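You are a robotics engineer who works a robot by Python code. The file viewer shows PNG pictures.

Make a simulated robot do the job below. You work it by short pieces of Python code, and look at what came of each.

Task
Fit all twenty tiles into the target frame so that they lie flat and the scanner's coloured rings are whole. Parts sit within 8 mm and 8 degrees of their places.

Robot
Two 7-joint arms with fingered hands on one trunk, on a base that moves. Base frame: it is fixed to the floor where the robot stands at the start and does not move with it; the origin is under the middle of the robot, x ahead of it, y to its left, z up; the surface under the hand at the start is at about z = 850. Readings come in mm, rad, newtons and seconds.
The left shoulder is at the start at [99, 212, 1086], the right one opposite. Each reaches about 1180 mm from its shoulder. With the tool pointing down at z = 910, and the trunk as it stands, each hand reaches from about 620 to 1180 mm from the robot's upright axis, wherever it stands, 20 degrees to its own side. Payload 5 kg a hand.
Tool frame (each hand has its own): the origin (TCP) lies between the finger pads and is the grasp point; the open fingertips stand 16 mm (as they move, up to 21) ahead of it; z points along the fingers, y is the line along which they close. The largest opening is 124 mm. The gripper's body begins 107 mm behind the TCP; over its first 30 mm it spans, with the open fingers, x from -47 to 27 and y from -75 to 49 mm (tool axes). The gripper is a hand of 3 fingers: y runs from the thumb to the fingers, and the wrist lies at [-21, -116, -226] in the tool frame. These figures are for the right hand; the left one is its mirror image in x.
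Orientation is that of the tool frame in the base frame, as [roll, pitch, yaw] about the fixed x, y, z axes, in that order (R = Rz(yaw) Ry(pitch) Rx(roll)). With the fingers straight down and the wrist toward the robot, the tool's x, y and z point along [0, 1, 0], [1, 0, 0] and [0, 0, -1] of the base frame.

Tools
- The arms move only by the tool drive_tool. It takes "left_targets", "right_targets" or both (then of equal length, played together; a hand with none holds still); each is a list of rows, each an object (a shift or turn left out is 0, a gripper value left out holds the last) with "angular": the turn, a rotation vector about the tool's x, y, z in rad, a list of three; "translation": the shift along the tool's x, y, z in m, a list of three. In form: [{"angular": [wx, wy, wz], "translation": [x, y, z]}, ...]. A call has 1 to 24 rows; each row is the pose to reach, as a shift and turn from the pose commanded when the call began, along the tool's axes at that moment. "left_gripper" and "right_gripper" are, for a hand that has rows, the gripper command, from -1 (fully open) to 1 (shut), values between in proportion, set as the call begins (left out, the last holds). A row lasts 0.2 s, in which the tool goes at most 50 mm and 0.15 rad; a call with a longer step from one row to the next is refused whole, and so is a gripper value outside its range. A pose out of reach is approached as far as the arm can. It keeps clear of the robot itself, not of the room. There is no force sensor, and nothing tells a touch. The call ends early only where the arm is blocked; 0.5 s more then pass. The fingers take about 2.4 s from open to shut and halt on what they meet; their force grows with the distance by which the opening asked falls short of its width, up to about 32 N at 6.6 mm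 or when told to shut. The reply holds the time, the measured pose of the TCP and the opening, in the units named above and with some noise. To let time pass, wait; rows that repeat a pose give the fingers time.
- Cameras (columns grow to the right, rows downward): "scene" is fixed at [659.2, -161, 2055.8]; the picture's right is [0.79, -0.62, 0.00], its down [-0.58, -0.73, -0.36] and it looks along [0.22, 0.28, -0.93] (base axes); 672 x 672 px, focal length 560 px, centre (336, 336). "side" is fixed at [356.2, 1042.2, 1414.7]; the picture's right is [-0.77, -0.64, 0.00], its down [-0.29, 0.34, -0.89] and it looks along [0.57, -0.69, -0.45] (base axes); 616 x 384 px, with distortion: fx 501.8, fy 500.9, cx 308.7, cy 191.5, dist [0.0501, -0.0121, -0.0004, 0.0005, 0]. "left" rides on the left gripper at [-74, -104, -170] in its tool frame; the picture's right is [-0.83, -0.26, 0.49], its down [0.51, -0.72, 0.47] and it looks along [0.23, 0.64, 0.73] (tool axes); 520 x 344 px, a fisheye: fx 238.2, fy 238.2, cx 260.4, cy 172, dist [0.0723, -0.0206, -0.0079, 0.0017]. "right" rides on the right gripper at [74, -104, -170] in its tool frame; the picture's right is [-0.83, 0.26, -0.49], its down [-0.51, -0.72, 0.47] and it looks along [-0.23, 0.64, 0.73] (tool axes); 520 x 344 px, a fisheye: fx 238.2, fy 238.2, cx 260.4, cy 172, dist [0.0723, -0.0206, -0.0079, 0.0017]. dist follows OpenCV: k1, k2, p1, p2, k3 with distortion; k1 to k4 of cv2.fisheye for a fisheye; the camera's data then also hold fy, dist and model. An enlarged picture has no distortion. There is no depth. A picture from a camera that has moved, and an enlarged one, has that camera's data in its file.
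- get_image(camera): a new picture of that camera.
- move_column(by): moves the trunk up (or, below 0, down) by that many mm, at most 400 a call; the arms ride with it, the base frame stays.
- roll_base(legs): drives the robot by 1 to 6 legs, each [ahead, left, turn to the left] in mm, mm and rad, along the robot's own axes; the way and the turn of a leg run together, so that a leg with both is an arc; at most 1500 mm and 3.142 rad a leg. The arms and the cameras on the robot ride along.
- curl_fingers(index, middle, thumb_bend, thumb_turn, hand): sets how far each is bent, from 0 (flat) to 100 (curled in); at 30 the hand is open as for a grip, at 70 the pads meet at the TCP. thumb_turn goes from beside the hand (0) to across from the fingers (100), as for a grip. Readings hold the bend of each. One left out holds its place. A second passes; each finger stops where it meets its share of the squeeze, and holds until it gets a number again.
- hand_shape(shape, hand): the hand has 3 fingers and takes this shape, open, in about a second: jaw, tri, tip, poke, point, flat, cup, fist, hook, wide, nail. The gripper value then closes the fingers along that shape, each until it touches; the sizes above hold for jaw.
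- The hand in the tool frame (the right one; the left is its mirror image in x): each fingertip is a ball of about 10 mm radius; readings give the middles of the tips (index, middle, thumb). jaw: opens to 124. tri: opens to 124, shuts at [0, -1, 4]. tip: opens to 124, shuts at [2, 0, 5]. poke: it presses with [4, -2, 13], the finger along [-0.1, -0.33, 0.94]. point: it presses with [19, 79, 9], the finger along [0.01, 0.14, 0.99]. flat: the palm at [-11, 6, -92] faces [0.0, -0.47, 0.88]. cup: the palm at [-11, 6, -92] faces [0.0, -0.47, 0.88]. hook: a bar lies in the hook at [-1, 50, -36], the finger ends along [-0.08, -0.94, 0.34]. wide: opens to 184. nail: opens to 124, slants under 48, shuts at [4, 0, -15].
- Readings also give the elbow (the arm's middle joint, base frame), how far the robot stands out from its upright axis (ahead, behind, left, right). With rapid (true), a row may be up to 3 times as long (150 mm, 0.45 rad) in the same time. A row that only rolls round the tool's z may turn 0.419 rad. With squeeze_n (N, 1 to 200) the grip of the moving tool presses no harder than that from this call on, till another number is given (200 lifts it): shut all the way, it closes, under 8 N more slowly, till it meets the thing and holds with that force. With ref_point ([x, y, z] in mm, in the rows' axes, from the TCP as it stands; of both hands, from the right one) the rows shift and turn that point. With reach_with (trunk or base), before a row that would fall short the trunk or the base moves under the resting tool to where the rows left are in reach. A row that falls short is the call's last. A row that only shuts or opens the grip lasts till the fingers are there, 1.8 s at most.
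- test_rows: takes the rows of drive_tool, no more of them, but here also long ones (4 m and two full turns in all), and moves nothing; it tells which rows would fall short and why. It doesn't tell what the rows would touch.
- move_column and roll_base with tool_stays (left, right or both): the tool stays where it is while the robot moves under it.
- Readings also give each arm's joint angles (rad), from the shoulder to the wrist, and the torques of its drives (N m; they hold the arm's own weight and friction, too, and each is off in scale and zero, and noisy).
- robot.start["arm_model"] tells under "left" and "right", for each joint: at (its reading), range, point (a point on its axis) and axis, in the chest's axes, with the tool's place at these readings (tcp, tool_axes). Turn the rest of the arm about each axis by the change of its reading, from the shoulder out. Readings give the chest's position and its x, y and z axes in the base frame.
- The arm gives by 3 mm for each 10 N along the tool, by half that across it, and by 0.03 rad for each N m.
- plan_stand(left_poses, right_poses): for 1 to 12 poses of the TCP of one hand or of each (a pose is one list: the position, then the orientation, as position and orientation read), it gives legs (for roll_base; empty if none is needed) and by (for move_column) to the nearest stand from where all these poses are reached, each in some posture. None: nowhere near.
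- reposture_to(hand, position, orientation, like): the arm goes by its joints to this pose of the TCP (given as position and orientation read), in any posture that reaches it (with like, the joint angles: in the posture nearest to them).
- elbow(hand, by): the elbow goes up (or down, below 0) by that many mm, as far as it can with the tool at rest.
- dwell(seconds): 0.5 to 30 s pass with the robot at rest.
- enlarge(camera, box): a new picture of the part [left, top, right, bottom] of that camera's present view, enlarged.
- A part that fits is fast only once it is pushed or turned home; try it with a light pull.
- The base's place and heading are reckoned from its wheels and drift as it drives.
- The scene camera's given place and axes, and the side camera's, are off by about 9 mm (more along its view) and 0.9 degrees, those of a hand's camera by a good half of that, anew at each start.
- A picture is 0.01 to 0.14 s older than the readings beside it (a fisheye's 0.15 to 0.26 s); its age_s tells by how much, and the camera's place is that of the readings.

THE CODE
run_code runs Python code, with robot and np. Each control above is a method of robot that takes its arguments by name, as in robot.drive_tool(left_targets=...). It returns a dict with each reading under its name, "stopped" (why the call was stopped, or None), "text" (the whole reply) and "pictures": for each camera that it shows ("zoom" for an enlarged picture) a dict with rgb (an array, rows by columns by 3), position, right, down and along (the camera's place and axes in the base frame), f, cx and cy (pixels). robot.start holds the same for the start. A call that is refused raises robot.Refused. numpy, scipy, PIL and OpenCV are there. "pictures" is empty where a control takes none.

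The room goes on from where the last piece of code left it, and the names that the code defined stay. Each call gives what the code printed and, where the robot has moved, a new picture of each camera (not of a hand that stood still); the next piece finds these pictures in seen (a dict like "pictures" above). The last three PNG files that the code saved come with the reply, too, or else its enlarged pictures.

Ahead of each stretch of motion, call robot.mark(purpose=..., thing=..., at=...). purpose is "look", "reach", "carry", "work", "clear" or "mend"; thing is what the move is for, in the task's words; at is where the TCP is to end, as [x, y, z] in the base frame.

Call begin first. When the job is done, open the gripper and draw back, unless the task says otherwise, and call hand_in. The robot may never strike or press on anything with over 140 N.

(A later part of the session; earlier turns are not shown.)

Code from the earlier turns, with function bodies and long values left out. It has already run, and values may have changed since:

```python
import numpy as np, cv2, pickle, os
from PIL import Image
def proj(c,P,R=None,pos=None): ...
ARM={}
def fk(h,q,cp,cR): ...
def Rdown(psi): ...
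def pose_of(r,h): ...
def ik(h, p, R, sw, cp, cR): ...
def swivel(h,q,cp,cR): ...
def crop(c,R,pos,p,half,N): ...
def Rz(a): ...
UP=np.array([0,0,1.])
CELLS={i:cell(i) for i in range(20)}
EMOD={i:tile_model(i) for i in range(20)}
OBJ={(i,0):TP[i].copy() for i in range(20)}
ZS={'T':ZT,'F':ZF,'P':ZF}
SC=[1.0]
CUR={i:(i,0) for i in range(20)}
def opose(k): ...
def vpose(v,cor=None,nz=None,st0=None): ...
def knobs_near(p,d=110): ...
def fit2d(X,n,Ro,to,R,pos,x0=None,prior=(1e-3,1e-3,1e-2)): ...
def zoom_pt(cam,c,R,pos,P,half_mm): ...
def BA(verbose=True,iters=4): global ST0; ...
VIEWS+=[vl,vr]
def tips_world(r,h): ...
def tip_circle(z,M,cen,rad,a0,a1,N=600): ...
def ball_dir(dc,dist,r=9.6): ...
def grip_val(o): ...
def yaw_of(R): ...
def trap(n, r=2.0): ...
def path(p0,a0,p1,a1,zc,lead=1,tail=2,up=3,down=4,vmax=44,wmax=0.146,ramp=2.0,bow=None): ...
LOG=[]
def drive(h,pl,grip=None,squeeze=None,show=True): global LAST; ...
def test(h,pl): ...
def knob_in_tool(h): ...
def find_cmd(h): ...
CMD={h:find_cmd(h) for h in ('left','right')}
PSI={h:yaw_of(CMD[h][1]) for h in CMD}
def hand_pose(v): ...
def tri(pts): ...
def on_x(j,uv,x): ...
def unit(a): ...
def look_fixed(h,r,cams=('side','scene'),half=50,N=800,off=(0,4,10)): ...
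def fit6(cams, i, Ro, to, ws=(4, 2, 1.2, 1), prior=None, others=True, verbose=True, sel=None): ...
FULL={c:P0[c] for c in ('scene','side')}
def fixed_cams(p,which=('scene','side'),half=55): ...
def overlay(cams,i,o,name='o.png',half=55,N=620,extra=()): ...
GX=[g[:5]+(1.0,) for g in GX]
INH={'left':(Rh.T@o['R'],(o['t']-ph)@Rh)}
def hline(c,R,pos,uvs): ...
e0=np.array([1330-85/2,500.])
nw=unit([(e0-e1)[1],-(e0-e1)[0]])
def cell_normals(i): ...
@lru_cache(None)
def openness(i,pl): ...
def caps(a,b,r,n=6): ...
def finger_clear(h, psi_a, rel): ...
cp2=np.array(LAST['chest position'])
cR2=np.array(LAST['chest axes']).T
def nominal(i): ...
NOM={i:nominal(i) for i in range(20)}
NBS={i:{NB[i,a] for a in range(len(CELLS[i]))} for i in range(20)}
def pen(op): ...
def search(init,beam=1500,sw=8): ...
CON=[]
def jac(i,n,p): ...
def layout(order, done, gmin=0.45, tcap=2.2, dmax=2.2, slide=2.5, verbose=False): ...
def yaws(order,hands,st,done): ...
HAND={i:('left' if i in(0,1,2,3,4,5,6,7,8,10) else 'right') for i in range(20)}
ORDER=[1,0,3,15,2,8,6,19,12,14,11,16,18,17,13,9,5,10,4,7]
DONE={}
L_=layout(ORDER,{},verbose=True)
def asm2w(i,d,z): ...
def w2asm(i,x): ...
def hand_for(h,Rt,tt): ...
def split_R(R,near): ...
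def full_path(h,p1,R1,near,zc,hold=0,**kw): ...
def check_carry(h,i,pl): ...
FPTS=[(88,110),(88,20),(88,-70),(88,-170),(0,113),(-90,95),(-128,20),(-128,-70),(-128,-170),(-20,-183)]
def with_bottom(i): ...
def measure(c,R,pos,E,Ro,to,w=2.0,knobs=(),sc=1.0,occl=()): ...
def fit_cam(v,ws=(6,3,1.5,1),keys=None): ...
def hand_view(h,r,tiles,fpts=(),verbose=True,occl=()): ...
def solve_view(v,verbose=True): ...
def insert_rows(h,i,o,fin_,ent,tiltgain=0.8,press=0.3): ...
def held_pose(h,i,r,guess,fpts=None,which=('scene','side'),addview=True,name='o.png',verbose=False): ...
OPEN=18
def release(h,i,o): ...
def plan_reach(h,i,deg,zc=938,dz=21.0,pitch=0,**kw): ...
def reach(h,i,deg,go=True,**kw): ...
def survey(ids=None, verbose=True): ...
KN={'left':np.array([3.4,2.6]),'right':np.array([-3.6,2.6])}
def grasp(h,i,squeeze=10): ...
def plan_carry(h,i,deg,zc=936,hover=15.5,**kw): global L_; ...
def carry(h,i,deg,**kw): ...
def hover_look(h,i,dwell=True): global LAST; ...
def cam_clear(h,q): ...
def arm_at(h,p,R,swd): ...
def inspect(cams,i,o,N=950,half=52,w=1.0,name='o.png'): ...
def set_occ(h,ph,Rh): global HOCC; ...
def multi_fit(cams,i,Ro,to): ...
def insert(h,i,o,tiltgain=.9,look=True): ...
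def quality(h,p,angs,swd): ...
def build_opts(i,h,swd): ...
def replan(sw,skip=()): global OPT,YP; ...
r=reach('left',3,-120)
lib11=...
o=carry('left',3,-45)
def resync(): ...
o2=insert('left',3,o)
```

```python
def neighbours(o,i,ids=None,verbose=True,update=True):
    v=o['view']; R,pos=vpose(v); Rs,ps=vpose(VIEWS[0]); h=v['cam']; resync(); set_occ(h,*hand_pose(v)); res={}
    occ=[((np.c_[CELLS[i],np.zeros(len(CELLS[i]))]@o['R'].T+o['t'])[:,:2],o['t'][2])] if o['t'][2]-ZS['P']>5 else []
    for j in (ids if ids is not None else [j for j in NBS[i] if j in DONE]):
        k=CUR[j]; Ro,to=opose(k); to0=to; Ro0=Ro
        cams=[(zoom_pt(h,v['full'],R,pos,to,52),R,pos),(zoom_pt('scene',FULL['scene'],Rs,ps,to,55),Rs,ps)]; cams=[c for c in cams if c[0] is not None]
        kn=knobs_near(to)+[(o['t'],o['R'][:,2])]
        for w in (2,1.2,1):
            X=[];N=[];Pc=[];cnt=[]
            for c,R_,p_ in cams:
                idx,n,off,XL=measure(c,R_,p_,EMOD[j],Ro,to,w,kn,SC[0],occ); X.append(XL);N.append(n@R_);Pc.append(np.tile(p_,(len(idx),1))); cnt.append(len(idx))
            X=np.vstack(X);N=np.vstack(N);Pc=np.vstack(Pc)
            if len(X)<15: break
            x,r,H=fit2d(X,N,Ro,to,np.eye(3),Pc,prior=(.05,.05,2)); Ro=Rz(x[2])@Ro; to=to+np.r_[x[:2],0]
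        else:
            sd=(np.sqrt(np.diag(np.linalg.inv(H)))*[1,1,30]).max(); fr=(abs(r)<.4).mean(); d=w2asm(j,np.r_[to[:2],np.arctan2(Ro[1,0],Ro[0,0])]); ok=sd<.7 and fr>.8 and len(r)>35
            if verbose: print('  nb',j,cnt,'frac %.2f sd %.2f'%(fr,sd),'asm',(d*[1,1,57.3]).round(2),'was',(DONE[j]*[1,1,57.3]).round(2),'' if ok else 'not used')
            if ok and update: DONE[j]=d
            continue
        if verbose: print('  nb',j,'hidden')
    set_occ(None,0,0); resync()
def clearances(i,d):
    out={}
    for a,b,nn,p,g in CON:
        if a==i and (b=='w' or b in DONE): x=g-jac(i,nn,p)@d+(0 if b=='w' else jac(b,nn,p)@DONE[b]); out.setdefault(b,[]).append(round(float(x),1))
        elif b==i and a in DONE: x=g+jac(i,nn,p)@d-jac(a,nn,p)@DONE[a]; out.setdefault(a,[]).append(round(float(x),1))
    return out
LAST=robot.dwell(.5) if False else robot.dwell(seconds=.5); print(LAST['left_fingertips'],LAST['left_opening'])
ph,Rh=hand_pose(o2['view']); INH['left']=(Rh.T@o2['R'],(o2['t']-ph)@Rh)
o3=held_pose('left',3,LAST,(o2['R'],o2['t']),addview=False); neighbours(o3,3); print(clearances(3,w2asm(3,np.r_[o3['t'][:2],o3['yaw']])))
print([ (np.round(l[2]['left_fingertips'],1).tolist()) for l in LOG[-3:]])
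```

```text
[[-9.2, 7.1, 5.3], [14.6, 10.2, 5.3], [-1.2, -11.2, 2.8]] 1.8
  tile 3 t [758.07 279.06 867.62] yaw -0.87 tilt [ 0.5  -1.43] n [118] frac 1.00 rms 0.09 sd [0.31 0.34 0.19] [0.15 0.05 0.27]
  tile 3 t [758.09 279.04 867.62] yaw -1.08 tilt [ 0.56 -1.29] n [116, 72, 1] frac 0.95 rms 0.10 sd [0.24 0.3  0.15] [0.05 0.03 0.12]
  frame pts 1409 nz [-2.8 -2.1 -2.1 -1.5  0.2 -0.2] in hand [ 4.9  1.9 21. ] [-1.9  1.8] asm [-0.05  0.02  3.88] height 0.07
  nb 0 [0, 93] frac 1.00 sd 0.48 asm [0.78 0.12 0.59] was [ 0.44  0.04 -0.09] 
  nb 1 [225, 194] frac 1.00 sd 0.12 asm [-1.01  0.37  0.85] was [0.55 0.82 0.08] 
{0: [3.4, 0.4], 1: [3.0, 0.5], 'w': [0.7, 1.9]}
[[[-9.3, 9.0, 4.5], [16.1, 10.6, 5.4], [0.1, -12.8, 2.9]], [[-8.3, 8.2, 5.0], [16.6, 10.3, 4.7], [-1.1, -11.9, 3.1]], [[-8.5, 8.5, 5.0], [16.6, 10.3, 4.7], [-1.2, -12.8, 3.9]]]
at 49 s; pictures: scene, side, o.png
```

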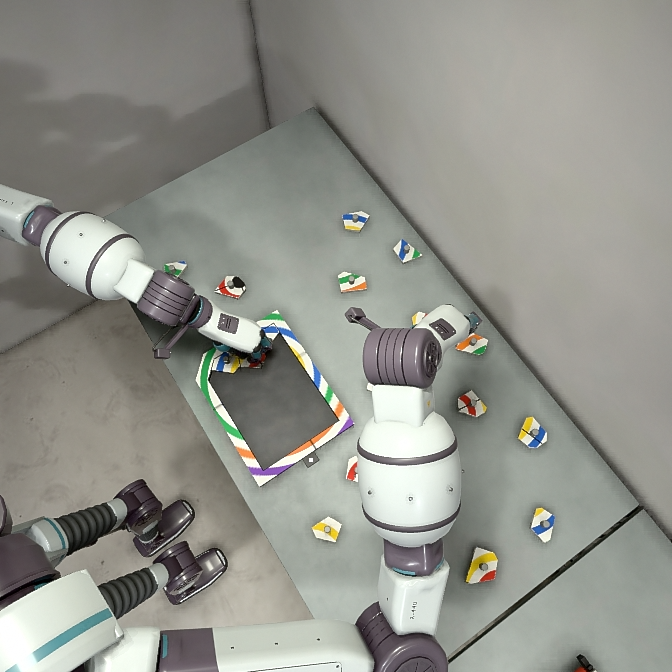

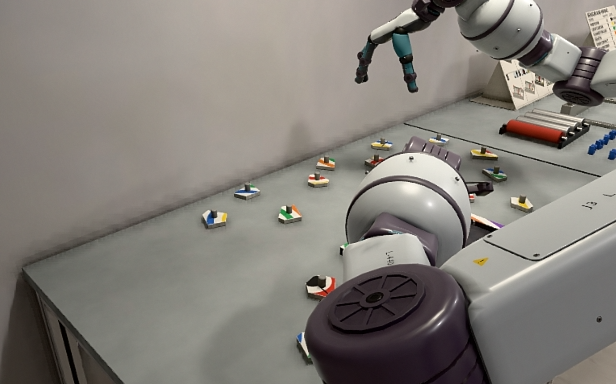

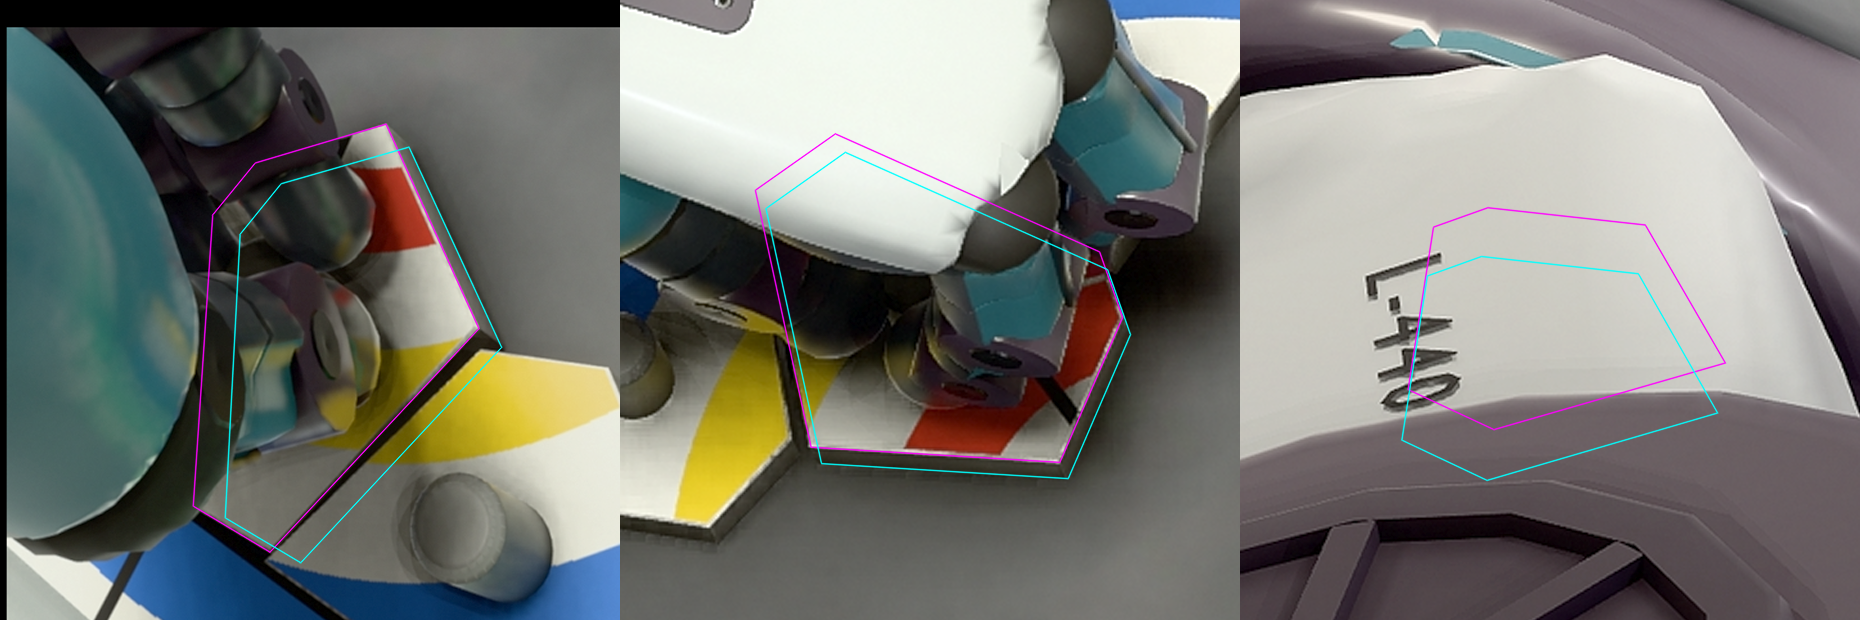

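```python
def adjust(h,i,o,lift=1.0,press=.3):
    p0,R0=CMD[h]; d0=w2asm(i,np.r_[o['t'][:2],o['yaw']]); fin_=L_[i][0]; pl=[]; h0=o['t'][2]-ZS['P']
    Rm=Rz(o['yaw']); tm=o['t']
    for u,hh in ((.15,lift),(.6,lift),(1,lift*.6),(1,-press)):
        Rt,tt=asm2w(i,d0+(fin_-d0)*u,ZS['P']+hh); Q=Rt@Rm.T; pl.append((tt+Q@(p0-tm),Q@R0))
    drive(h,pl)
L_=layout([j for j in ORDER if j not in DONE],DONE,verbose=True); print(L_[3][0]*[1,1,57.3])
robot.mark(purpose='mend',thing='tile',at=CMD['left'][0].round().tolist())
adjust('left',3,o3,press=0)
LAST=robot.dwell(seconds=.5); print(LAST['left_fingertips'],LAST['left_opening'])
o4=held_pose('left',3,LAST,asm2w(3,L_[3][0],ZS['P']),addview=False); neighbours(o4,3); print(clearances(3,w2asm(3,np.r_[o4['t'][:2],o4['yaw']])))
```

```text
3:2.2 15:1.6 2:1.6 8:2.2 6:2.2 19:2.2 12:1.9 14:1.7 11:2.2 16:2.2 18:2.2 17:2.2 13:1.7 9:1.5 5:1.6 10:1.9 4:1.6 7:1.6
[-0.57897893  0.64484061  0.03142292]
left t 50.1 pos [754.1 279.3 888.4] err [0.5 0.4 0.2] [-1.3  4.3  1.9] open 0.0 elbow [ 493.  784. 1149.] q [ 1.36  1.09 -1.34  2.3   0.9  -0.88  0.44] chest z 1292.7
[[-7.6, 8.8, 5.6], [15.9, 10.4, 5.0], [-0.8, -12.8, 4.5]] 0.0
  tile 3 t [758.31 279.76 867.42] yaw -4.98 tilt [ 0.4  -1.58] n [117] frac 0.99 rms 0.10 sd [0.3  0.36 0.19] [0.15 0.06 0.28]
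  tile 3 t [758.12 279.83 867.75] yaw -5.15 tilt [ 0.44 -1.25] n [112, 78, 4] frac 0.93 rms 0.11 sd [0.21 0.3  0.15] [0.05 0.03 0.1 ]
  frame pts 1410 nz [-1.5 -3.3  0.1 -1.4 -0.4  0. ] in hand [ 4.8  2.  20.8] [-1.7  1.9] asm [-0.09  0.81 -0.2 ] height 0.20
  nb 0 [0, 95] frac 1.00 sd 0.46 asm [0.77 0.14 0.55] was [0.78 0.12 0.59] 
  nb 1 [221, 192] frac 1.00 sd 0.12 asm [-0.94  0.37  0.82] was [-1.01  0.37  0.85] 
{0: [1.0, 1.7], 1: [1.3, 2.1], 'w': [0.3, 0.2]}
at 51 s; pictures: scene, left, side, o.png
```

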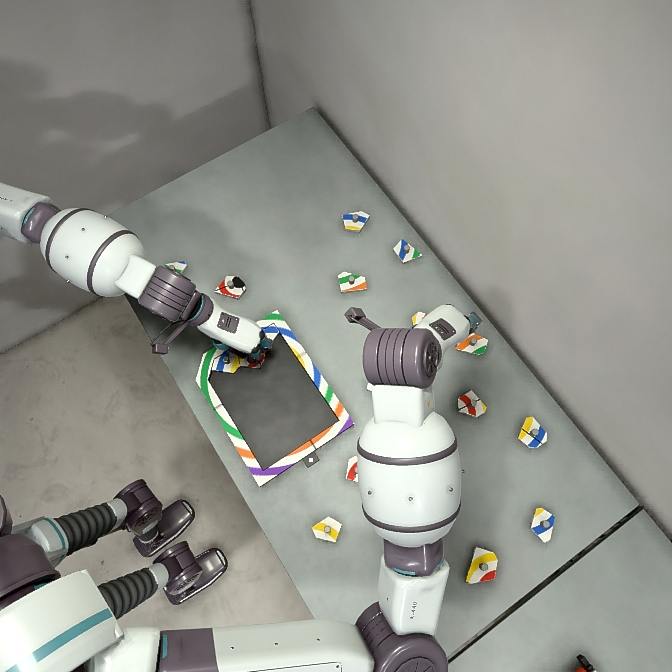

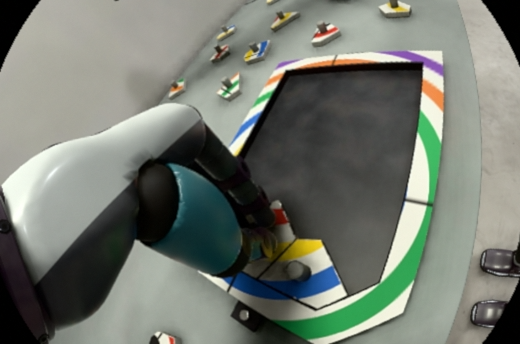

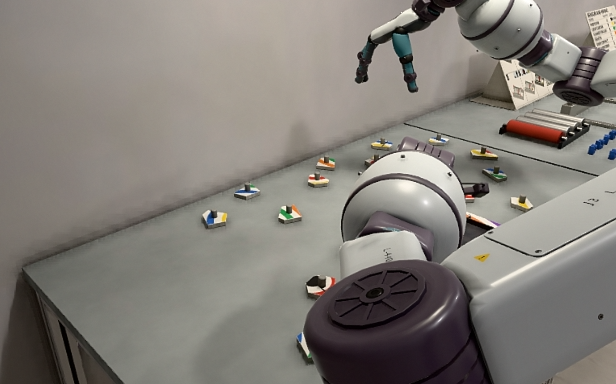

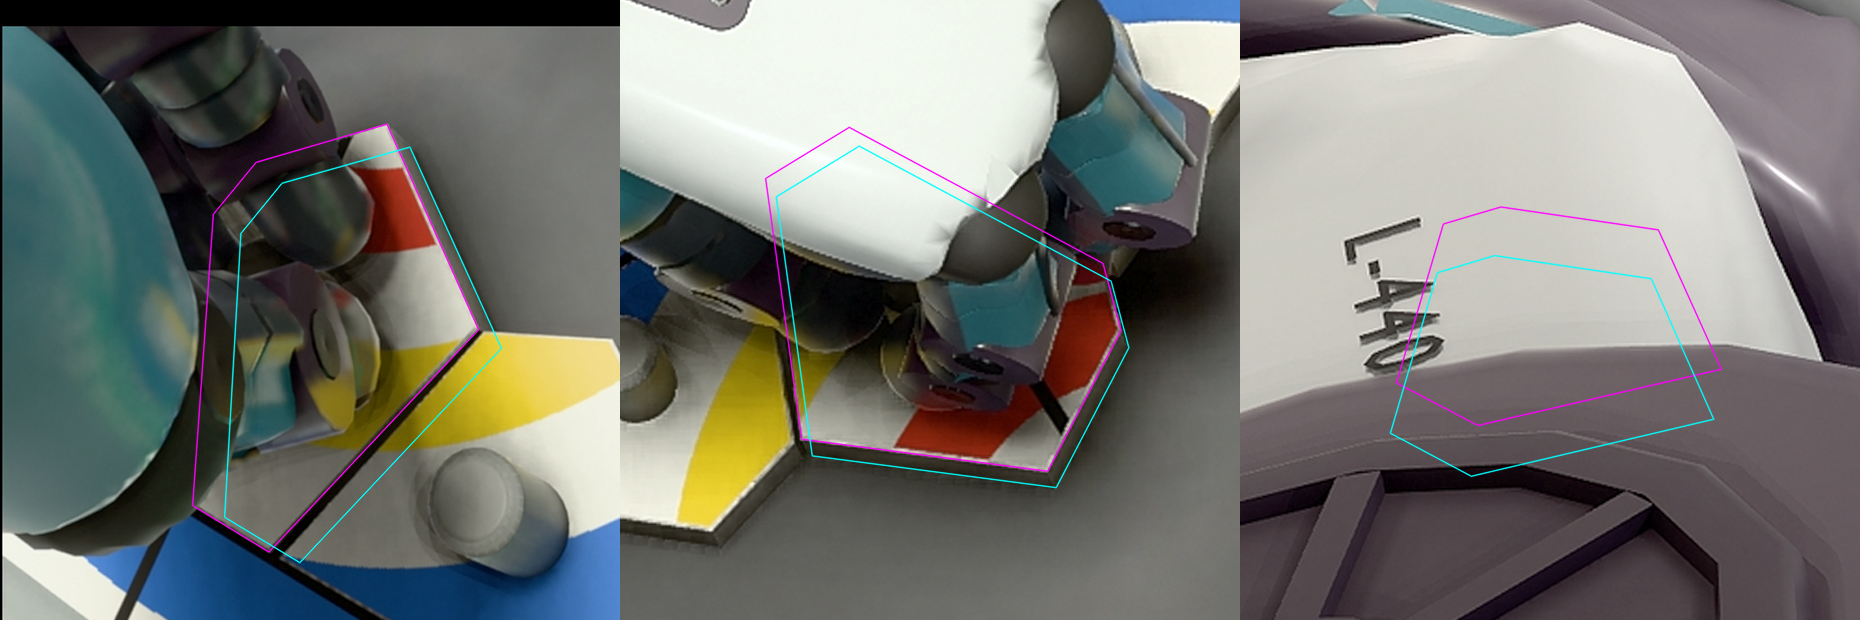

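```python
def quality(h,p,angs,swd):
    R=np.array([Rdown(a) for a in angs]); q,E,ok=ik(h,np.broadcast_to(p,(len(angs),3)),R,np.full(len(angs),np.radians(swd)),cp2,cR2); rg=ARM[h]['rng']
    k0=abs(angs-(0.8 if h=='right' else -0.8)).argmin(); u=np.unwrap(q[:,6]); q[:,6]=u-u[k0]+q[k0,6]
    m=np.minimum(q-rg[:,0],rg[:,1]-q); m[:,3]=np.minimum(m[:,3]*2,q[:,3]-0.35); m=m.min(1); m[~ok]=-1
    cc=np.array([cam_clear(h,x) for x in q]); return m,np.where(cc[:,0]>50,cc[:,1],110)
for swd in (-10,5):
    print('swivel',swd); replan({'left':-12,'right':swd},skip=[3])
```

```text
swivel -10
15 right 130 > -6 fingers 9.0 [  0.31   0.31  64.41 110.  ]
2 right 10 > 124 fingers 9.0 [  0.23   0.92 110.    98.51]
8 right 40 > 53 fingers 6.1 [  0.92   0.5  110.   110.  ]
6 left 50 > -123 fingers 9.0 [  0.16   0.7  110.    76.98]
19 right 110 > -10 fingers 9.0 [  0.33   0.28  64.04 110.  ]
12 right 10 > 3 fingers 9.0 [  0.91   0.17 110.   110.  ]
14 right -20 > 79 fingers 4.7 [  0.34   0.67 110.   110.  ]
11 right 100 > 21 fingers 7.5 [  0.51   0.38  67.68 110.  ]
16 right 160 > -6 fingers 7.8 [  0.24   0.16  59.83 110.  ]
18 right -10 > 109 fingers 9.0 [  0.52   0.56 110.   110.  ]
17 right 90 > 69 fingers 6.2 [  0.29   0.38  67.99 110.  ]
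13 right 60 > 46 fingers 9.0 [  0.4    0.45  87.64 110.  ]
9 right -30 > 124 fingers 9.0 [  0.7    0.65 110.    85.33]
5 left -90 > -59 fingers 9.0 [  0.66   0.46  72.27 110.  ]
10 left -10 > -78 fingers 8.0 [  0.66   0.79 110.   110.  ]
4 left 20 > 4 fingers 9.0 [  0.67   0.31 110.   110.  ]
7 left -40 > -17 fingers 9.0 [  1.1    0.52 110.   110.  ]
swivel 5
15 right 130 > -6 fingers 9.0 [  0.46   0.45  77.27 110.  ]
2 right 10 > 124 fingers 9.0 [  0.23   0.76 110.   110.  ]
8 right 40 > 53 fingers 6.1 [  0.88   0.5  110.   110.  ]
6 left 50 > -123 fingers 9.0 [  0.16   0.7  110.    76.98]
19 right 110 > -10 fingers 9.0 [  0.47   0.42  76.81 110.  ]
12 right 100 > 93 fingers 9.0 [  0.76   0.54  89.84 110.  ]
14 right 60 > 159 fingers 4.4 [  0.78   0.7  110.    78.72]
11 right 110 > 31 fingers 5.6 [  0.4    0.41  74.96 110.  ]
16 right 150 > -16 fingers 9.0 [  0.54   0.2   75.61 110.  ]
18 right -10 > 109 fingers 9.0 [  0.52   0.56 110.   110.  ]
17 right 90 > 69 fingers 6.2 [  0.29   0.38  75.   110.  ]
13 right 60 > 46 fingers 9.0 [  0.4    0.45  92.89 110.  ]
9 right -30 > 124 fingers 9.0 [  0.8    0.65 110.    98.12]
5 left -90 > -59 fingers 9.0 [  0.66   0.46  72.27 110.  ]
10 left -10 > -78 fingers 8.0 [  0.66   0.79 110.   110.  ]
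4 left 20 > 4 fingers 9.0 [  0.67   0.31 110.   110.  ]
7 left -40 > -17 fingers 9.0 [  1.1    0.52 110.   110.  ]
at 51 s; pictures: none, as the robot has not moved
```

```python
def arm_caps(h,p,R,swd):
    q,E,ok=arm_at(h,p,R,swd); _,_,pts,_=fk(h,q,cp2,cR2); W=pts[5]; s=1 if h=='right' else -1; T=lambda a:p+R@np.array(a,float)
    S=caps(pts[1],pts[3],60,8)+caps(pts[3],W+(pts[3]-W)*.5,55,4)+caps(W+(pts[3]-W)*.4,W+(pts[3]-W)*.25,78,2)+caps(W,T([-s*10,-50,-140]),45,3)+caps(T([0,0,-10]),T([0,10,-100]),45,3)+[np.r_[T([-s*10,40,-50]),25],np.r_[T([s*74,-104,-170]),25]]
    return np.array(S)
def arms_gap(h,pl,sw,other=None):
    g='left' if h=='right' else 'right'; B=arm_caps(g,*(other or CMD[g]),sw[g])[3:]; w=1e9; wall=1e9
    for p,R in pl:
        A=arm_caps(h,p,R,sw[h])[3:]; w=min(w,(np.linalg.norm(A[:,None,:3]-B[None,:,:3],axis=-1)-A[:,None,3]-B[None,:,3]).min()); wall=min(wall,((e0-A[:,:2])@nw+9-A[:,3]).min())
    return round(w),round(wall)
SWV={'left':-12,'right':3}
park=(np.array([780,660,1000.]),Rdown(np.radians(0)))
def sim(h,pts): 
    out=[]
    for (pa,aa),(pb,ab) in zip(pts[:-1],pts[1:]): out+=[(p,Rdown(a)) for p,a in path(np.r_[pa,900],np.radians(aa),np.r_[pb,900],np.radians(ab),935)]
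    return out
print(arms_gap('right',sim('right',[(OBJ[15,0][:2],130),(NOM[15],-6),(OBJ[2,0][:2],10),(NOM[2],124),(OBJ[8,0][:2],60),(NOM[8],73)]),SWV,park))
pl,a=full_path('left',*park,0.,None,lead=2,tail=0)
zs=np.array([p[2] for p,R in pl]); z0=CMD['left'][0][2]; zs=z0+(1000-z0)*(1-(1-trap(len(pl),1.5))**2); pl=[(np.r_[p[:2],z],R) for (p,R),z in zip(pl,zs)]
print(np.array([p for p,R in pl]).round(),test('left',pl))
release('left',3,o4)
robot.mark(purpose='clear',thing='tile',at=park[0].tolist())
drive('left',pl); PSI['left']=a
survey()
q,E,ok=arm_at('right',*CMD['right'],3); print(E,LAST['right_elbow'],q)
```

```text
(209, 54)
[[ 754.  279.  895.]
 [ 754.  279.  911.]
 [ 754.  290.  928.]
 [ 757.  321.  942.]
 [ 759.  364.  956.]
 [ 762.  406.  967.]
 [ 765.  448.  977.]
 [ 768.  491.  985.]
 [ 771.  533.  991.]
 [ 774.  575.  996.]
 [ 777.  618.  999.]
 [ 779.  649. 1000.]
 [ 780.  660. 1000.]] every row is in reach
left t 55.1 pos [779.7 661.5 998.7] err [-0.3  1.5 -1.3] [ 0.  -2.6  1.2] open 17.2 elbow [ 265.  855. 1309.] q [ 1.44  1.7  -1.23  2.18  1.12 -0.83  0.68] chest z 1292.8
  placed 1 278 0.08 moved [-0.01  0.01  0.03] asm [-0.95  0.38  0.85]
  placed 0 246 0.06 moved [ 0.03  0.09 -0.24] asm [0.79 0.23 0.3 ]
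  placed 3 291 0.08 moved [-0.11  0.01  0.06] asm [-0.2   0.82 -0.14]
[ 620.87856801 -383.38100163 1336.3432472 ] [639.5, -325.0, 1124.7] [ 2.13314929  0.8495705  -1.64288659  1.89082617  1.11307297 -1.27237936
  1.12328384]
at 55 s; pictures: scene, left, side, 467_zoom.png, 468_zoom.png, 469_zoom.png
```

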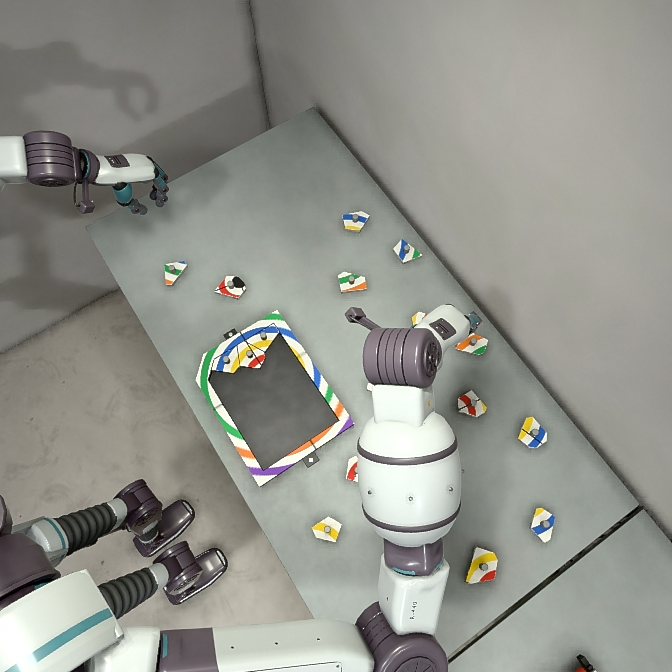

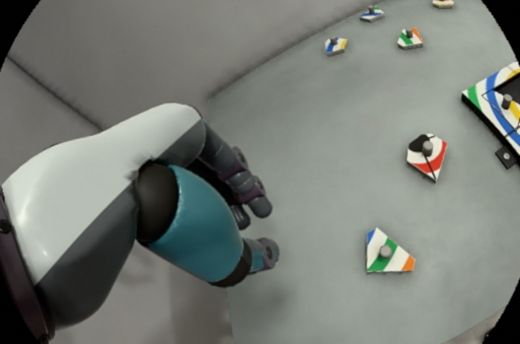

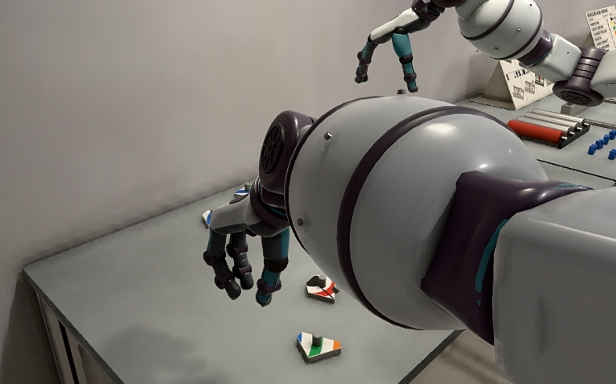

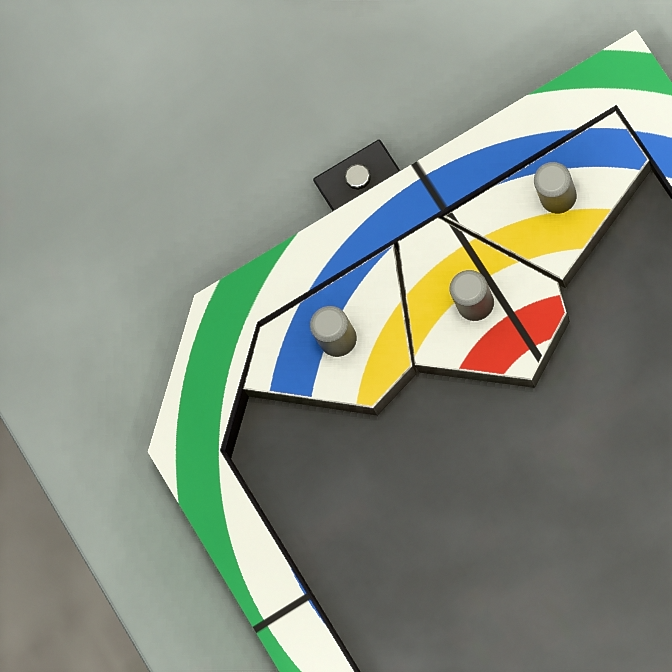

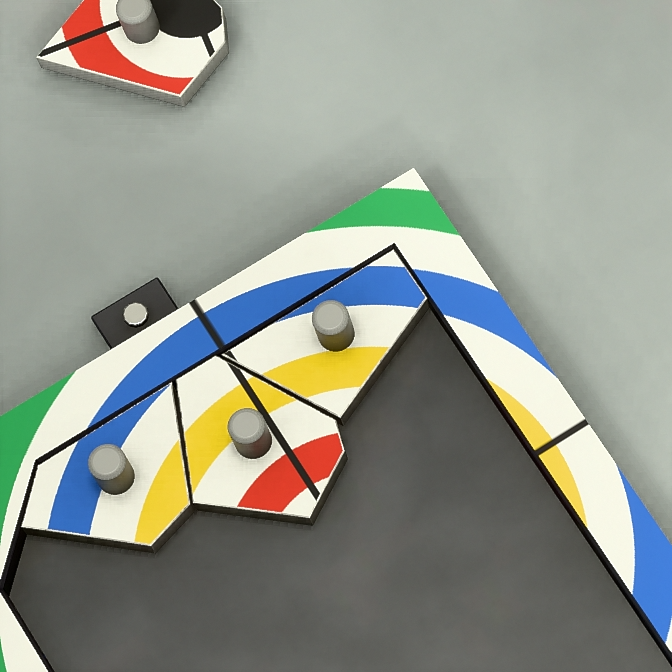

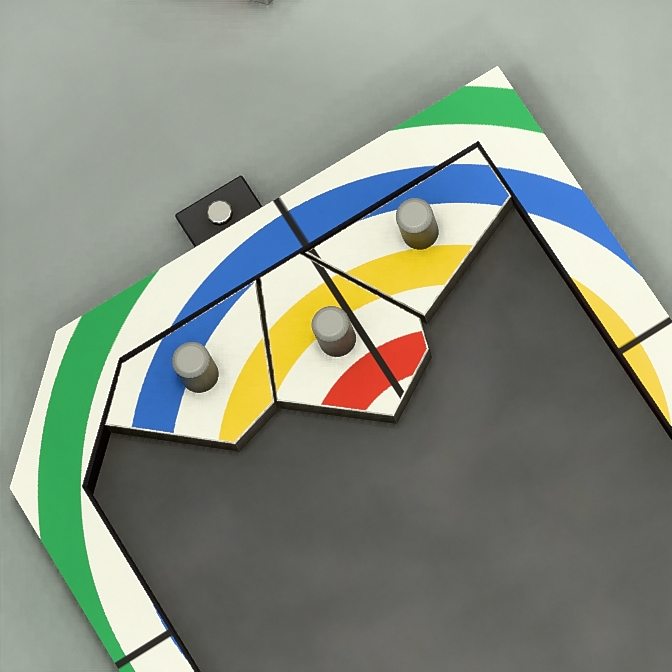

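```python
a=np.radians(130); k=np.r_[OBJ[15,0][:2],ZS['T']]; pg=k+[0,0,14]-Rdown(a)@np.r_[KN['right'],7]
robot.mark(purpose='reach',thing='tile',at=pg.round().tolist())
LAST=robot.elbow(hand='right',by=205); print(LAST['right_elbow'],LAST['right_position'],np.degrees(swivel('right',np.array(LAST['right_joint angles']),cp2,cR2)))
pl,a=full_path('right',pg+[0,0,26],Rdown(a),a,None,lead=0,tail=1); print(len(pl),test('right',pl),arms_gap('right',pl,SWV))
r=drive('right',pl,grip=grip_val(OPEN),squeeze=10); PSI['right']=a
r=LAST=robot.dwell(seconds=.5); print('swivel',np.degrees(swivel('right',np.array(r['right_joint angles']),cp2,cR2)),cam_clear('right',np.array(r['right_joint angles'])))
v=hand_view('right',r,[10,11,12,14,15,16,18,19],FPTS); VIEWS.append(v); BA(); resync(); ph,Rh=hand_pose(v); print((v['nz']*[1e3,1e3,1e3,1,1,1]).round(1),(opose((15,0))[1]-ph)@Rh)
```

```text
[618.5, -382.2, 1336.5] [992.7, 0.2, 1120.8] 2.6528611805118603
19 every row is in reach (522, 181)
right t 61.5 pos [ 913.4 -190.4  906.8] err [ 0.5 -0.1 -1.8] [ 1.3  2.4 -2.5] open 18.5 elbow [ 591. -404. 1211.] q [ 1.75  0.92 -1.54  1.33  2.09 -1.6  -1.9 ] chest z 1289.4
swivel 2.0339777494771907 (np.float64(84.09404669737042), np.float64(72.3633627985875))
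 x (10, 0) None;  (11, 0) 212 0.07 [ 0.1 -0.1  0. ]; x (12, 0) None;  (14, 0) 152 0.10 [-0.   0.1  0.1];  (15, 0) 166 0.07 [-0.1 -0.1  0. ];  (16, 0) 164 0.15 [-0.1  0.1  0.2];  (18, 0) 191 0.08 [-0.   0.  -0.1];  (19, 0) 297 0.11 [ 0.1  0.  -0. ];  F 1762 0.16 [-0.1  0.   0.1];
  cam fit 2936 1.0 [-1.5 -0.   0.2 -2.3 -6.1 -0.6]
left [-0.6 -0.4];left [-1.1  0. ];right [-3.  -1.5];right [-2.5 -1.4];side [ 0.4 -0.9];side [ 0.4 -0.8];side [-0.2  0.7];side [-0.2  1.9];side [-0.1  1.4];scene [-0.7  0.4];left [-0.2  0.5];BA rms 0.144 Z {'T': np.float64(862.16), 'F': np.float64(868.11), 'P': np.float64(868.11)} sdZ 0.86 sc 0.9977 F [761.96 217.64] -4.88 [0.22 0.22]
  scene [-0.64 -0.01  0.48] [ -1.5 -13.5  -1.7] [0.5 0.5 1.1]
  side [ 0.41  0.36 -0.34] [-9.6 -7.2 14.8] [0.6 0.8 0.7]
  left [0.04 0.04 0.26] [-1.9 -4.6 10.6] [0.5 0.5 0.6]
  right [-0.25 -0.14 -0.42] [2.2 5.2 3.5] [0.6 0.5 0.7]
  st0 [ 1.977e+00  3.613e+00 -3.000e-03]
[-1.1 -0.1  0.3 -0.4 -0.9  0.1] [-6.20126642  5.36938712 44.82130563]
at 62 s; pictures: scene, right, side, 491_zoom.png, 492_zoom.png, 493_zoom.png
```

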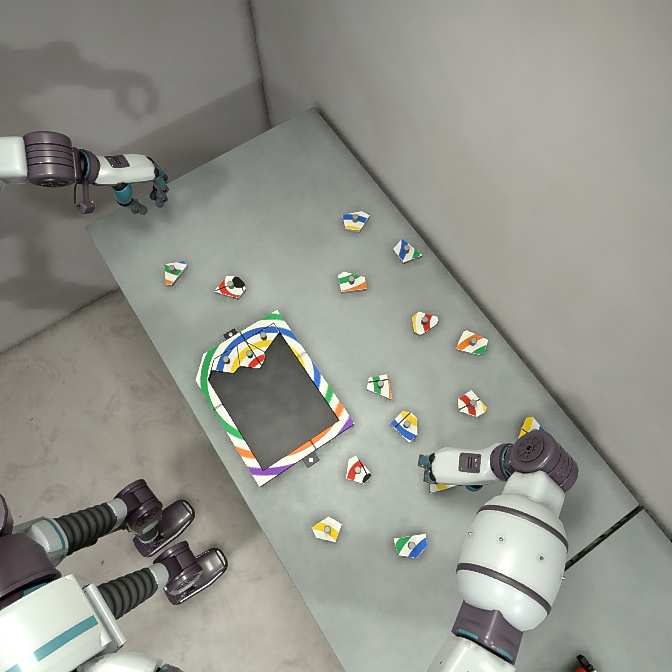

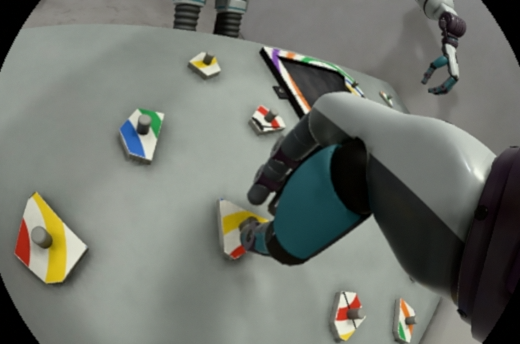

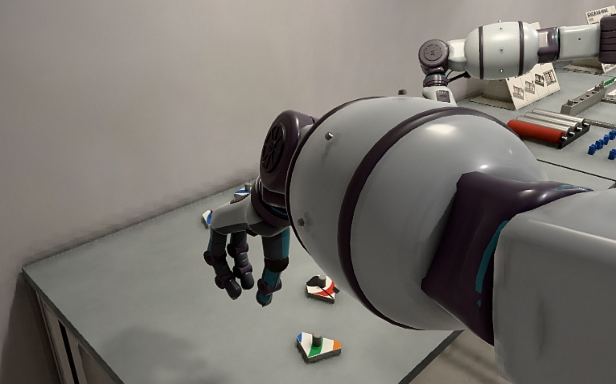

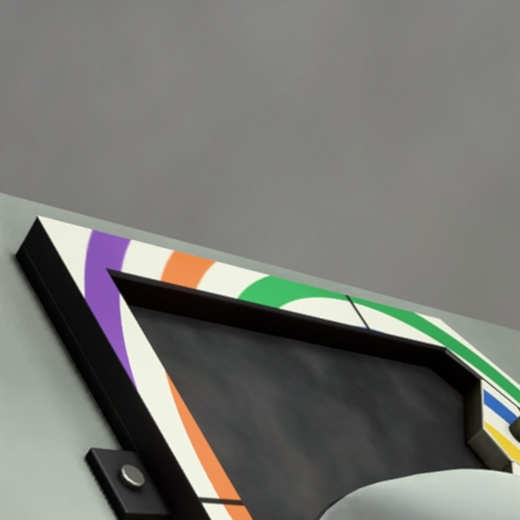

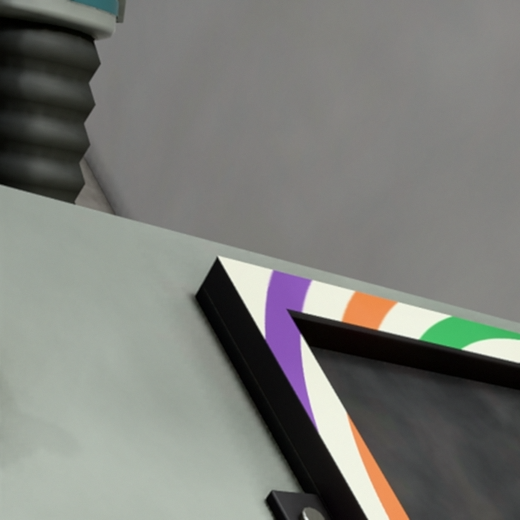

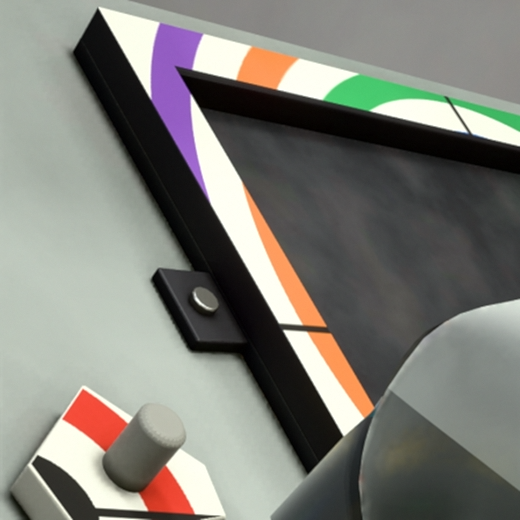

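```python
print(r['right_fingertips'])
ph,Rh=hand_pose(v); T=np.array(r['right_fingertips'])@Rh.T+ph; views3=[]; ims=[]
for cam,vv in (('right',v),('scene',VIEWS[0])):
    c=robot.get_image(camera=cam)['pictures'][cam]; R,pos=vpose(vv); cen=ph+Rh@[0,4,10]; z=zoom_pt(cam,c,R,pos,cen,70)
    im,M=crop(z,R,pos,cen,60,900); im=(255*(im/255.)**.6).astype(np.uint8); views3.append((z,R,pos,M))
    for t in T:
        d=unit(t-pos); e1=unit(np.cross(d,UP)); e2=np.cross(d,e1); aa=np.linspace(0,2*np.pi,60)[:,None]
        q=np.c_[proj(z,t+9.6*(np.cos(aa)*e1+np.sin(aa)*e2),R,pos)-.5,np.ones(60)]@M.T; cv2.polylines(im,[np.round(q*8).astype(np.int32)],True,(255,255,0),1,cv2.LINE_AA,3)
    ims.append(im)
Image.fromarray(np.hstack(ims)).save('o.png')
print([(u['cam'][0],(u['nz']*[1e3,1e3,1e3,1,1,1]).round(1).tolist()) for u in VIEWS[2:]])
```

```text
[[8.6, 18.5, 5.5], [-15.1, 19.2, 5.0], [0.8, -19.8, 4.3]]
[('l', [-0.9, 1.2, -0.7, 0.2, -0.0, -1.0]), ('r', [1.1, -1.4, 0.4, -0.1, 0.2, 0.3]), ('l', [-2.2, 0.2, -0.8, 1.7, 0.7, -1.2]), ('r', [-1.8, 0.7, -0.1, 0.7, -0.3, -0.6]), ('l', [0.3, -1.0, -0.2, 0.0, -0.1, 0.1]), ('l', [0.3, 0.2, 0.2, -0.3, -0.2, -0.4]), ('l', [0.4, 0.5, 1.5, -1.2, 0.5, -0.2]), ('l', [-0.8, -1.3, 0.8, 0.3, -0.2, 1.3]), ('l', [0.3, -1.4, 1.0, -0.2, 0.3, 0.7]), ('l', [-1.3, -1.7, -1.8, -1.0, -0.1, 0.7]), ('r', [-1.1, -0.1, 0.3, -0.4, -0.9, 0.1])]
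at 62 s; pictures: o.png
```

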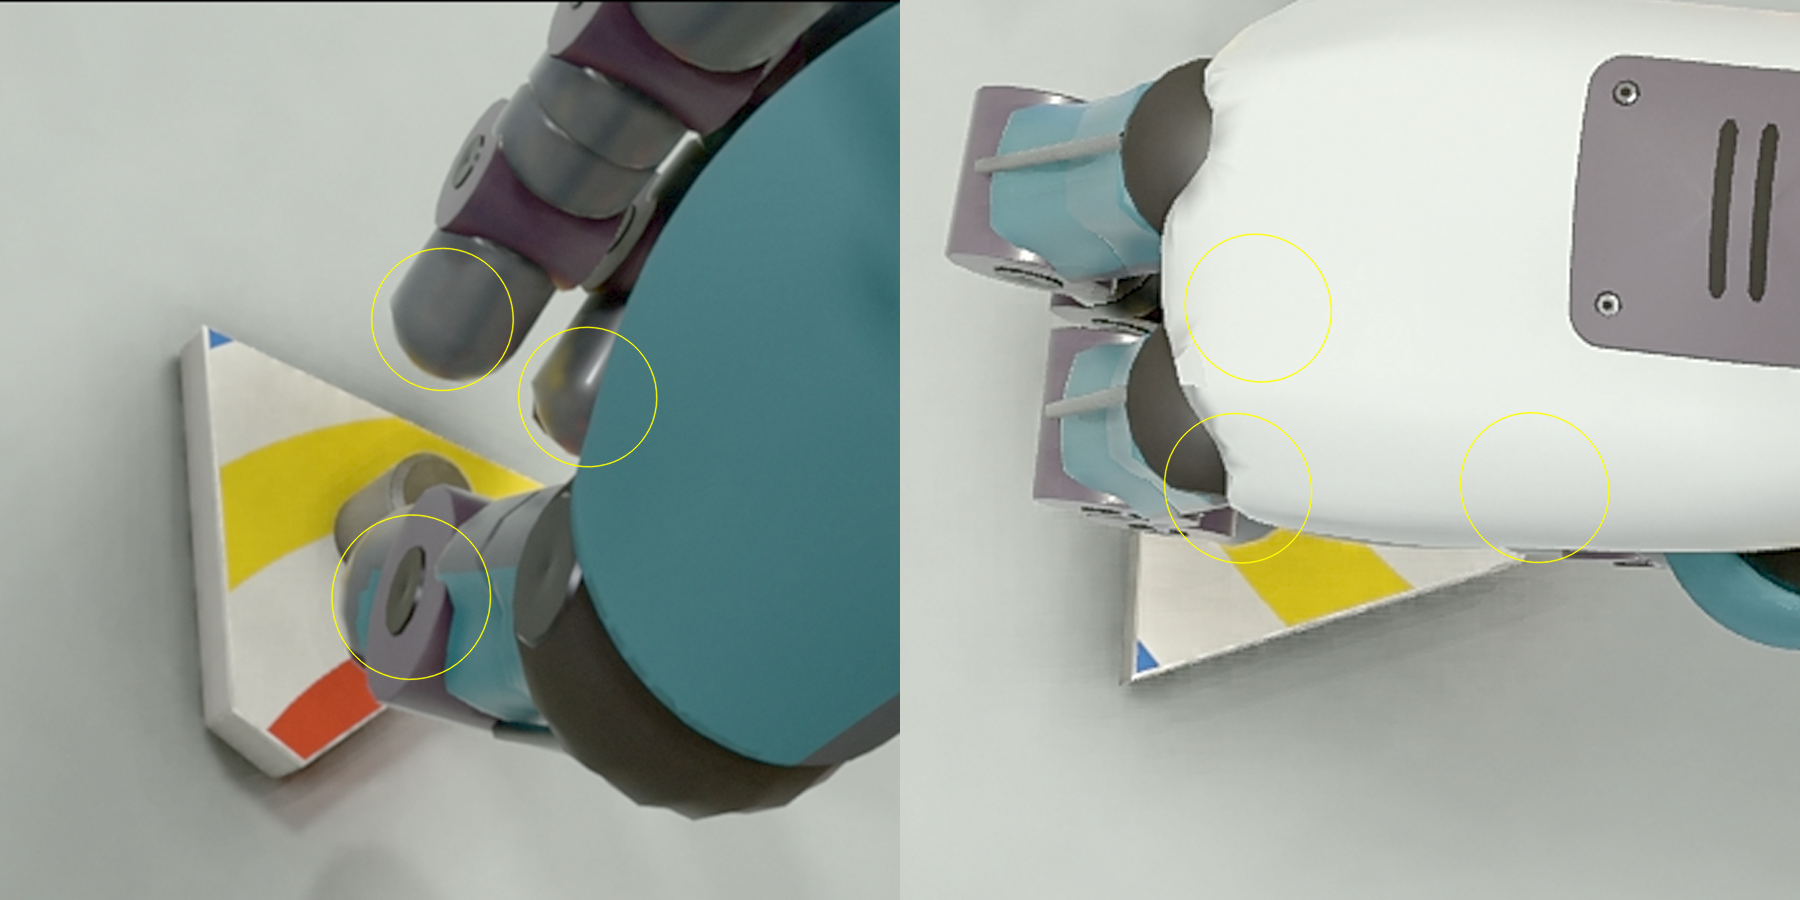

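```python
z,R,pos,M=views3[0]; dc,im=tip_circle(z,M,(459,312),68,50,195,900); d=ball_dir(dc,np.linalg.norm(T[0]-pos))
GX.append(('right',v,tips_world(v['read'],'right')[0],pose_of(v['read'],'right')[1]@unit([0,-9,16]),d,.7))
GX=[g[:5]+((.7 if g[0]==g[1]['cam'] else 1.2),) for g in GX]
NZS=np.r_[[0.0018]*3,[1.6]*3]
BA(iters=6); resync(); print([(u['cam'][0],(u['nz']*[1e3,1e3,1e3,1,1,1]).round(1).tolist()) for u in VIEWS[2:]])
ph,Rh=hand_pose(v); print((opose((15,0))[1]-ph)@Rh)
```

```text
left [-0.2 -0.5];left [-0.7 -0.1];right [-1.9 -0.4];right [-1.4 -0.4];side [ 0.7 -0.8];side [ 0.7 -0.7];side [-0.   0.6];side [-0.   1.9];side [0.  1.3];scene [-0.3  0.6];left [0.2 0.4];right [ 3.5 -0. ];BA rms 0.144 Z {'T': np.float64(861.95), 'F': np.float64(867.9), 'P': np.float64(867.9)} sdZ 1.04 sc 0.9988 F [761.7  217.07] -4.88 [0.59 0.58]
  scene [-0.64 -0.01  0.48] [ -1.1 -13.1  -3.1] [1.  0.8 2. ]
  side [ 0.41  0.36 -0.34] [-9.2 -7.2 14. ] [1.3 1.  1.6]
  left [0.03 0.04 0.26] [-1.5 -4.9 10.4] [0.6 0.6 0.7]
  right [-0.26 -0.13 -0.4 ] [3.4 6.1 2.9] [0.7 0.7 1.2]
  st0 [ 1.774e+00  3.031e+00 -2.000e-03]
[('l', [-1.0, 1.1, -1.3, 0.1, 0.2, -0.8]), ('r', [1.1, -1.4, 0.3, 0.4, 0.7, 0.0]), ('l', [-2.5, 0.2, -0.9, 1.5, 0.9, -1.1]), ('r', [-1.8, 0.9, 0.3, 1.4, 0.3, -0.9]), ('l', [0.4, -1.2, -0.2, -0.2, 0.2, 0.1]), ('l', [0.3, -0.1, 0.3, -0.6, -0.0, -0.4]), ('l', [0.5, 0.3, 1.7, -1.5, 0.7, -0.2]), ('l', [-0.4, -1.3, 0.9, 0.3, -0.9, 1.4]), ('l', [0.0, -2.4, 1.1, -0.2, -0.4, 0.8]), ('l', [-1.4, -1.7, -1.8, -1.0, -0.3, 0.7]), ('r', [-1.1, -0.1, 0.8, -2.0, -2.4, -0.5])]
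[-7.62578029  4.74920927 44.46644381]
at 62 s; pictures: none, as the robot has not moved
```

```python
for cam,vh,T_,ax,d,sig in GX:
    if cam!=vh['cam']: continue
    p,R_=pose_of(vh['read'],cam); Tt=(T_-p)@R_; q=vh['R0']@(T_-vh['p0']); s=np.array([1 if cam=='right' else -1,1,1])
    print(cam,'tip',(Tt*s).round(1),'cam in tool',((vh['p0']-p)@R_*s).round(1),'nominal dir',(q/np.linalg.norm(q)*s*225).round(1),'seen',(d*s*225).round(1),'diff',((d-q/np.linalg.norm(q))*s*225).round(1))
for u in VIEWS[2:]:
    if 'read' in u:
        p,R_=pose_of(u['read'],u['cam']); print(u['cam'],((u['p0']-p)@R_).round(1),(u['R0']@R_)[2].round(4),(u['R0']@R_)[0].round(4),'psi %.0f'%np.degrees(yaw_of(R_)))
Image.fromarray(im).save('o.png')
```

```text
left tip [-15.9  70.7   5. ] cam in tool [  73.5 -103.1 -169.1] nominal dir [ 28.8   1.5 223.1] seen [ 29.2   5.4 223. ] diff [ 0.4  3.9 -0.1]
left tip [ 8.5 70.6  4. ] cam in tool [  73.5 -103.1 -169.1] nominal dir [ 12.2  -9.8 224.5] seen [ 12.4  -5.9 224.6] diff [0.2 3.9 0.1]
right tip [-15.6  72.4   5.6] cam in tool [  76.  -102.2 -171. ] nominal dir [ 30.3   3.  222.9] seen [ 26.9  -3.6 223.4] diff [-3.3 -6.6  0.4]
right tip [ 9.1 71.4  4.3] cam in tool [  76.  -102.2 -171. ] nominal dir [ 13.6  -7.8 224.5] seen [ 10.4 -14.8 224.3] diff [-3.3 -7.  -0.2]
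left tip [ 9.4 20.6  4.5] cam in tool [  74.1 -103.4 -168.7] nominal dir [  0.8  25.  223.6] seen [ -0.7  31.5 222.8] diff [-1.5  6.5 -0.8]
right tip [ 8.6 18.5  5.5] cam in tool [  72.1 -102.  -172.6] nominal dir [ -3.6  29.2 223.1] seen [ -2.9  22.1 223.9] diff [ 0.7 -7.1  0.8]
left [ -73.5 -103.1 -169.1] [0.2339 0.6407 0.7313] [-0.8287 -0.262   0.4946] psi -0
right [  76.  -102.2 -171. ] [-0.2297  0.6398  0.7334] [-0.8305  0.264  -0.4904] psi -0
left [ -74.1 -103.4 -168.7] [0.2325 0.6403 0.7321] [-0.8288 -0.2636  0.4936] psi 30
left [ -73.5 -103.4 -168.8] [0.2329 0.6407 0.7316] [-0.8295 -0.2618  0.4934] psi 30
left [ -74.2 -102.2 -168.3] [0.2306 0.6419 0.7313] [-0.8286 -0.2644  0.4934] psi 30
left [ -74.7 -104.3 -168.2] [0.2313 0.6418 0.7312] [-0.8301 -0.2618  0.4923] psi -130
left [ -73.2 -104.  -168.7] [0.2314 0.6401 0.7326] [-0.8296 -0.2635  0.4923] psi -134
left [ -72.4 -102.6 -168. ] [0.2336 0.6405 0.7315] [-0.83   -0.2605  0.4932] psi -45
right [  72.1 -102.  -172.6] [-0.2329  0.6407  0.7317] [-0.8306  0.2604 -0.4923] psi 130
at 62 s; pictures: o.png
```

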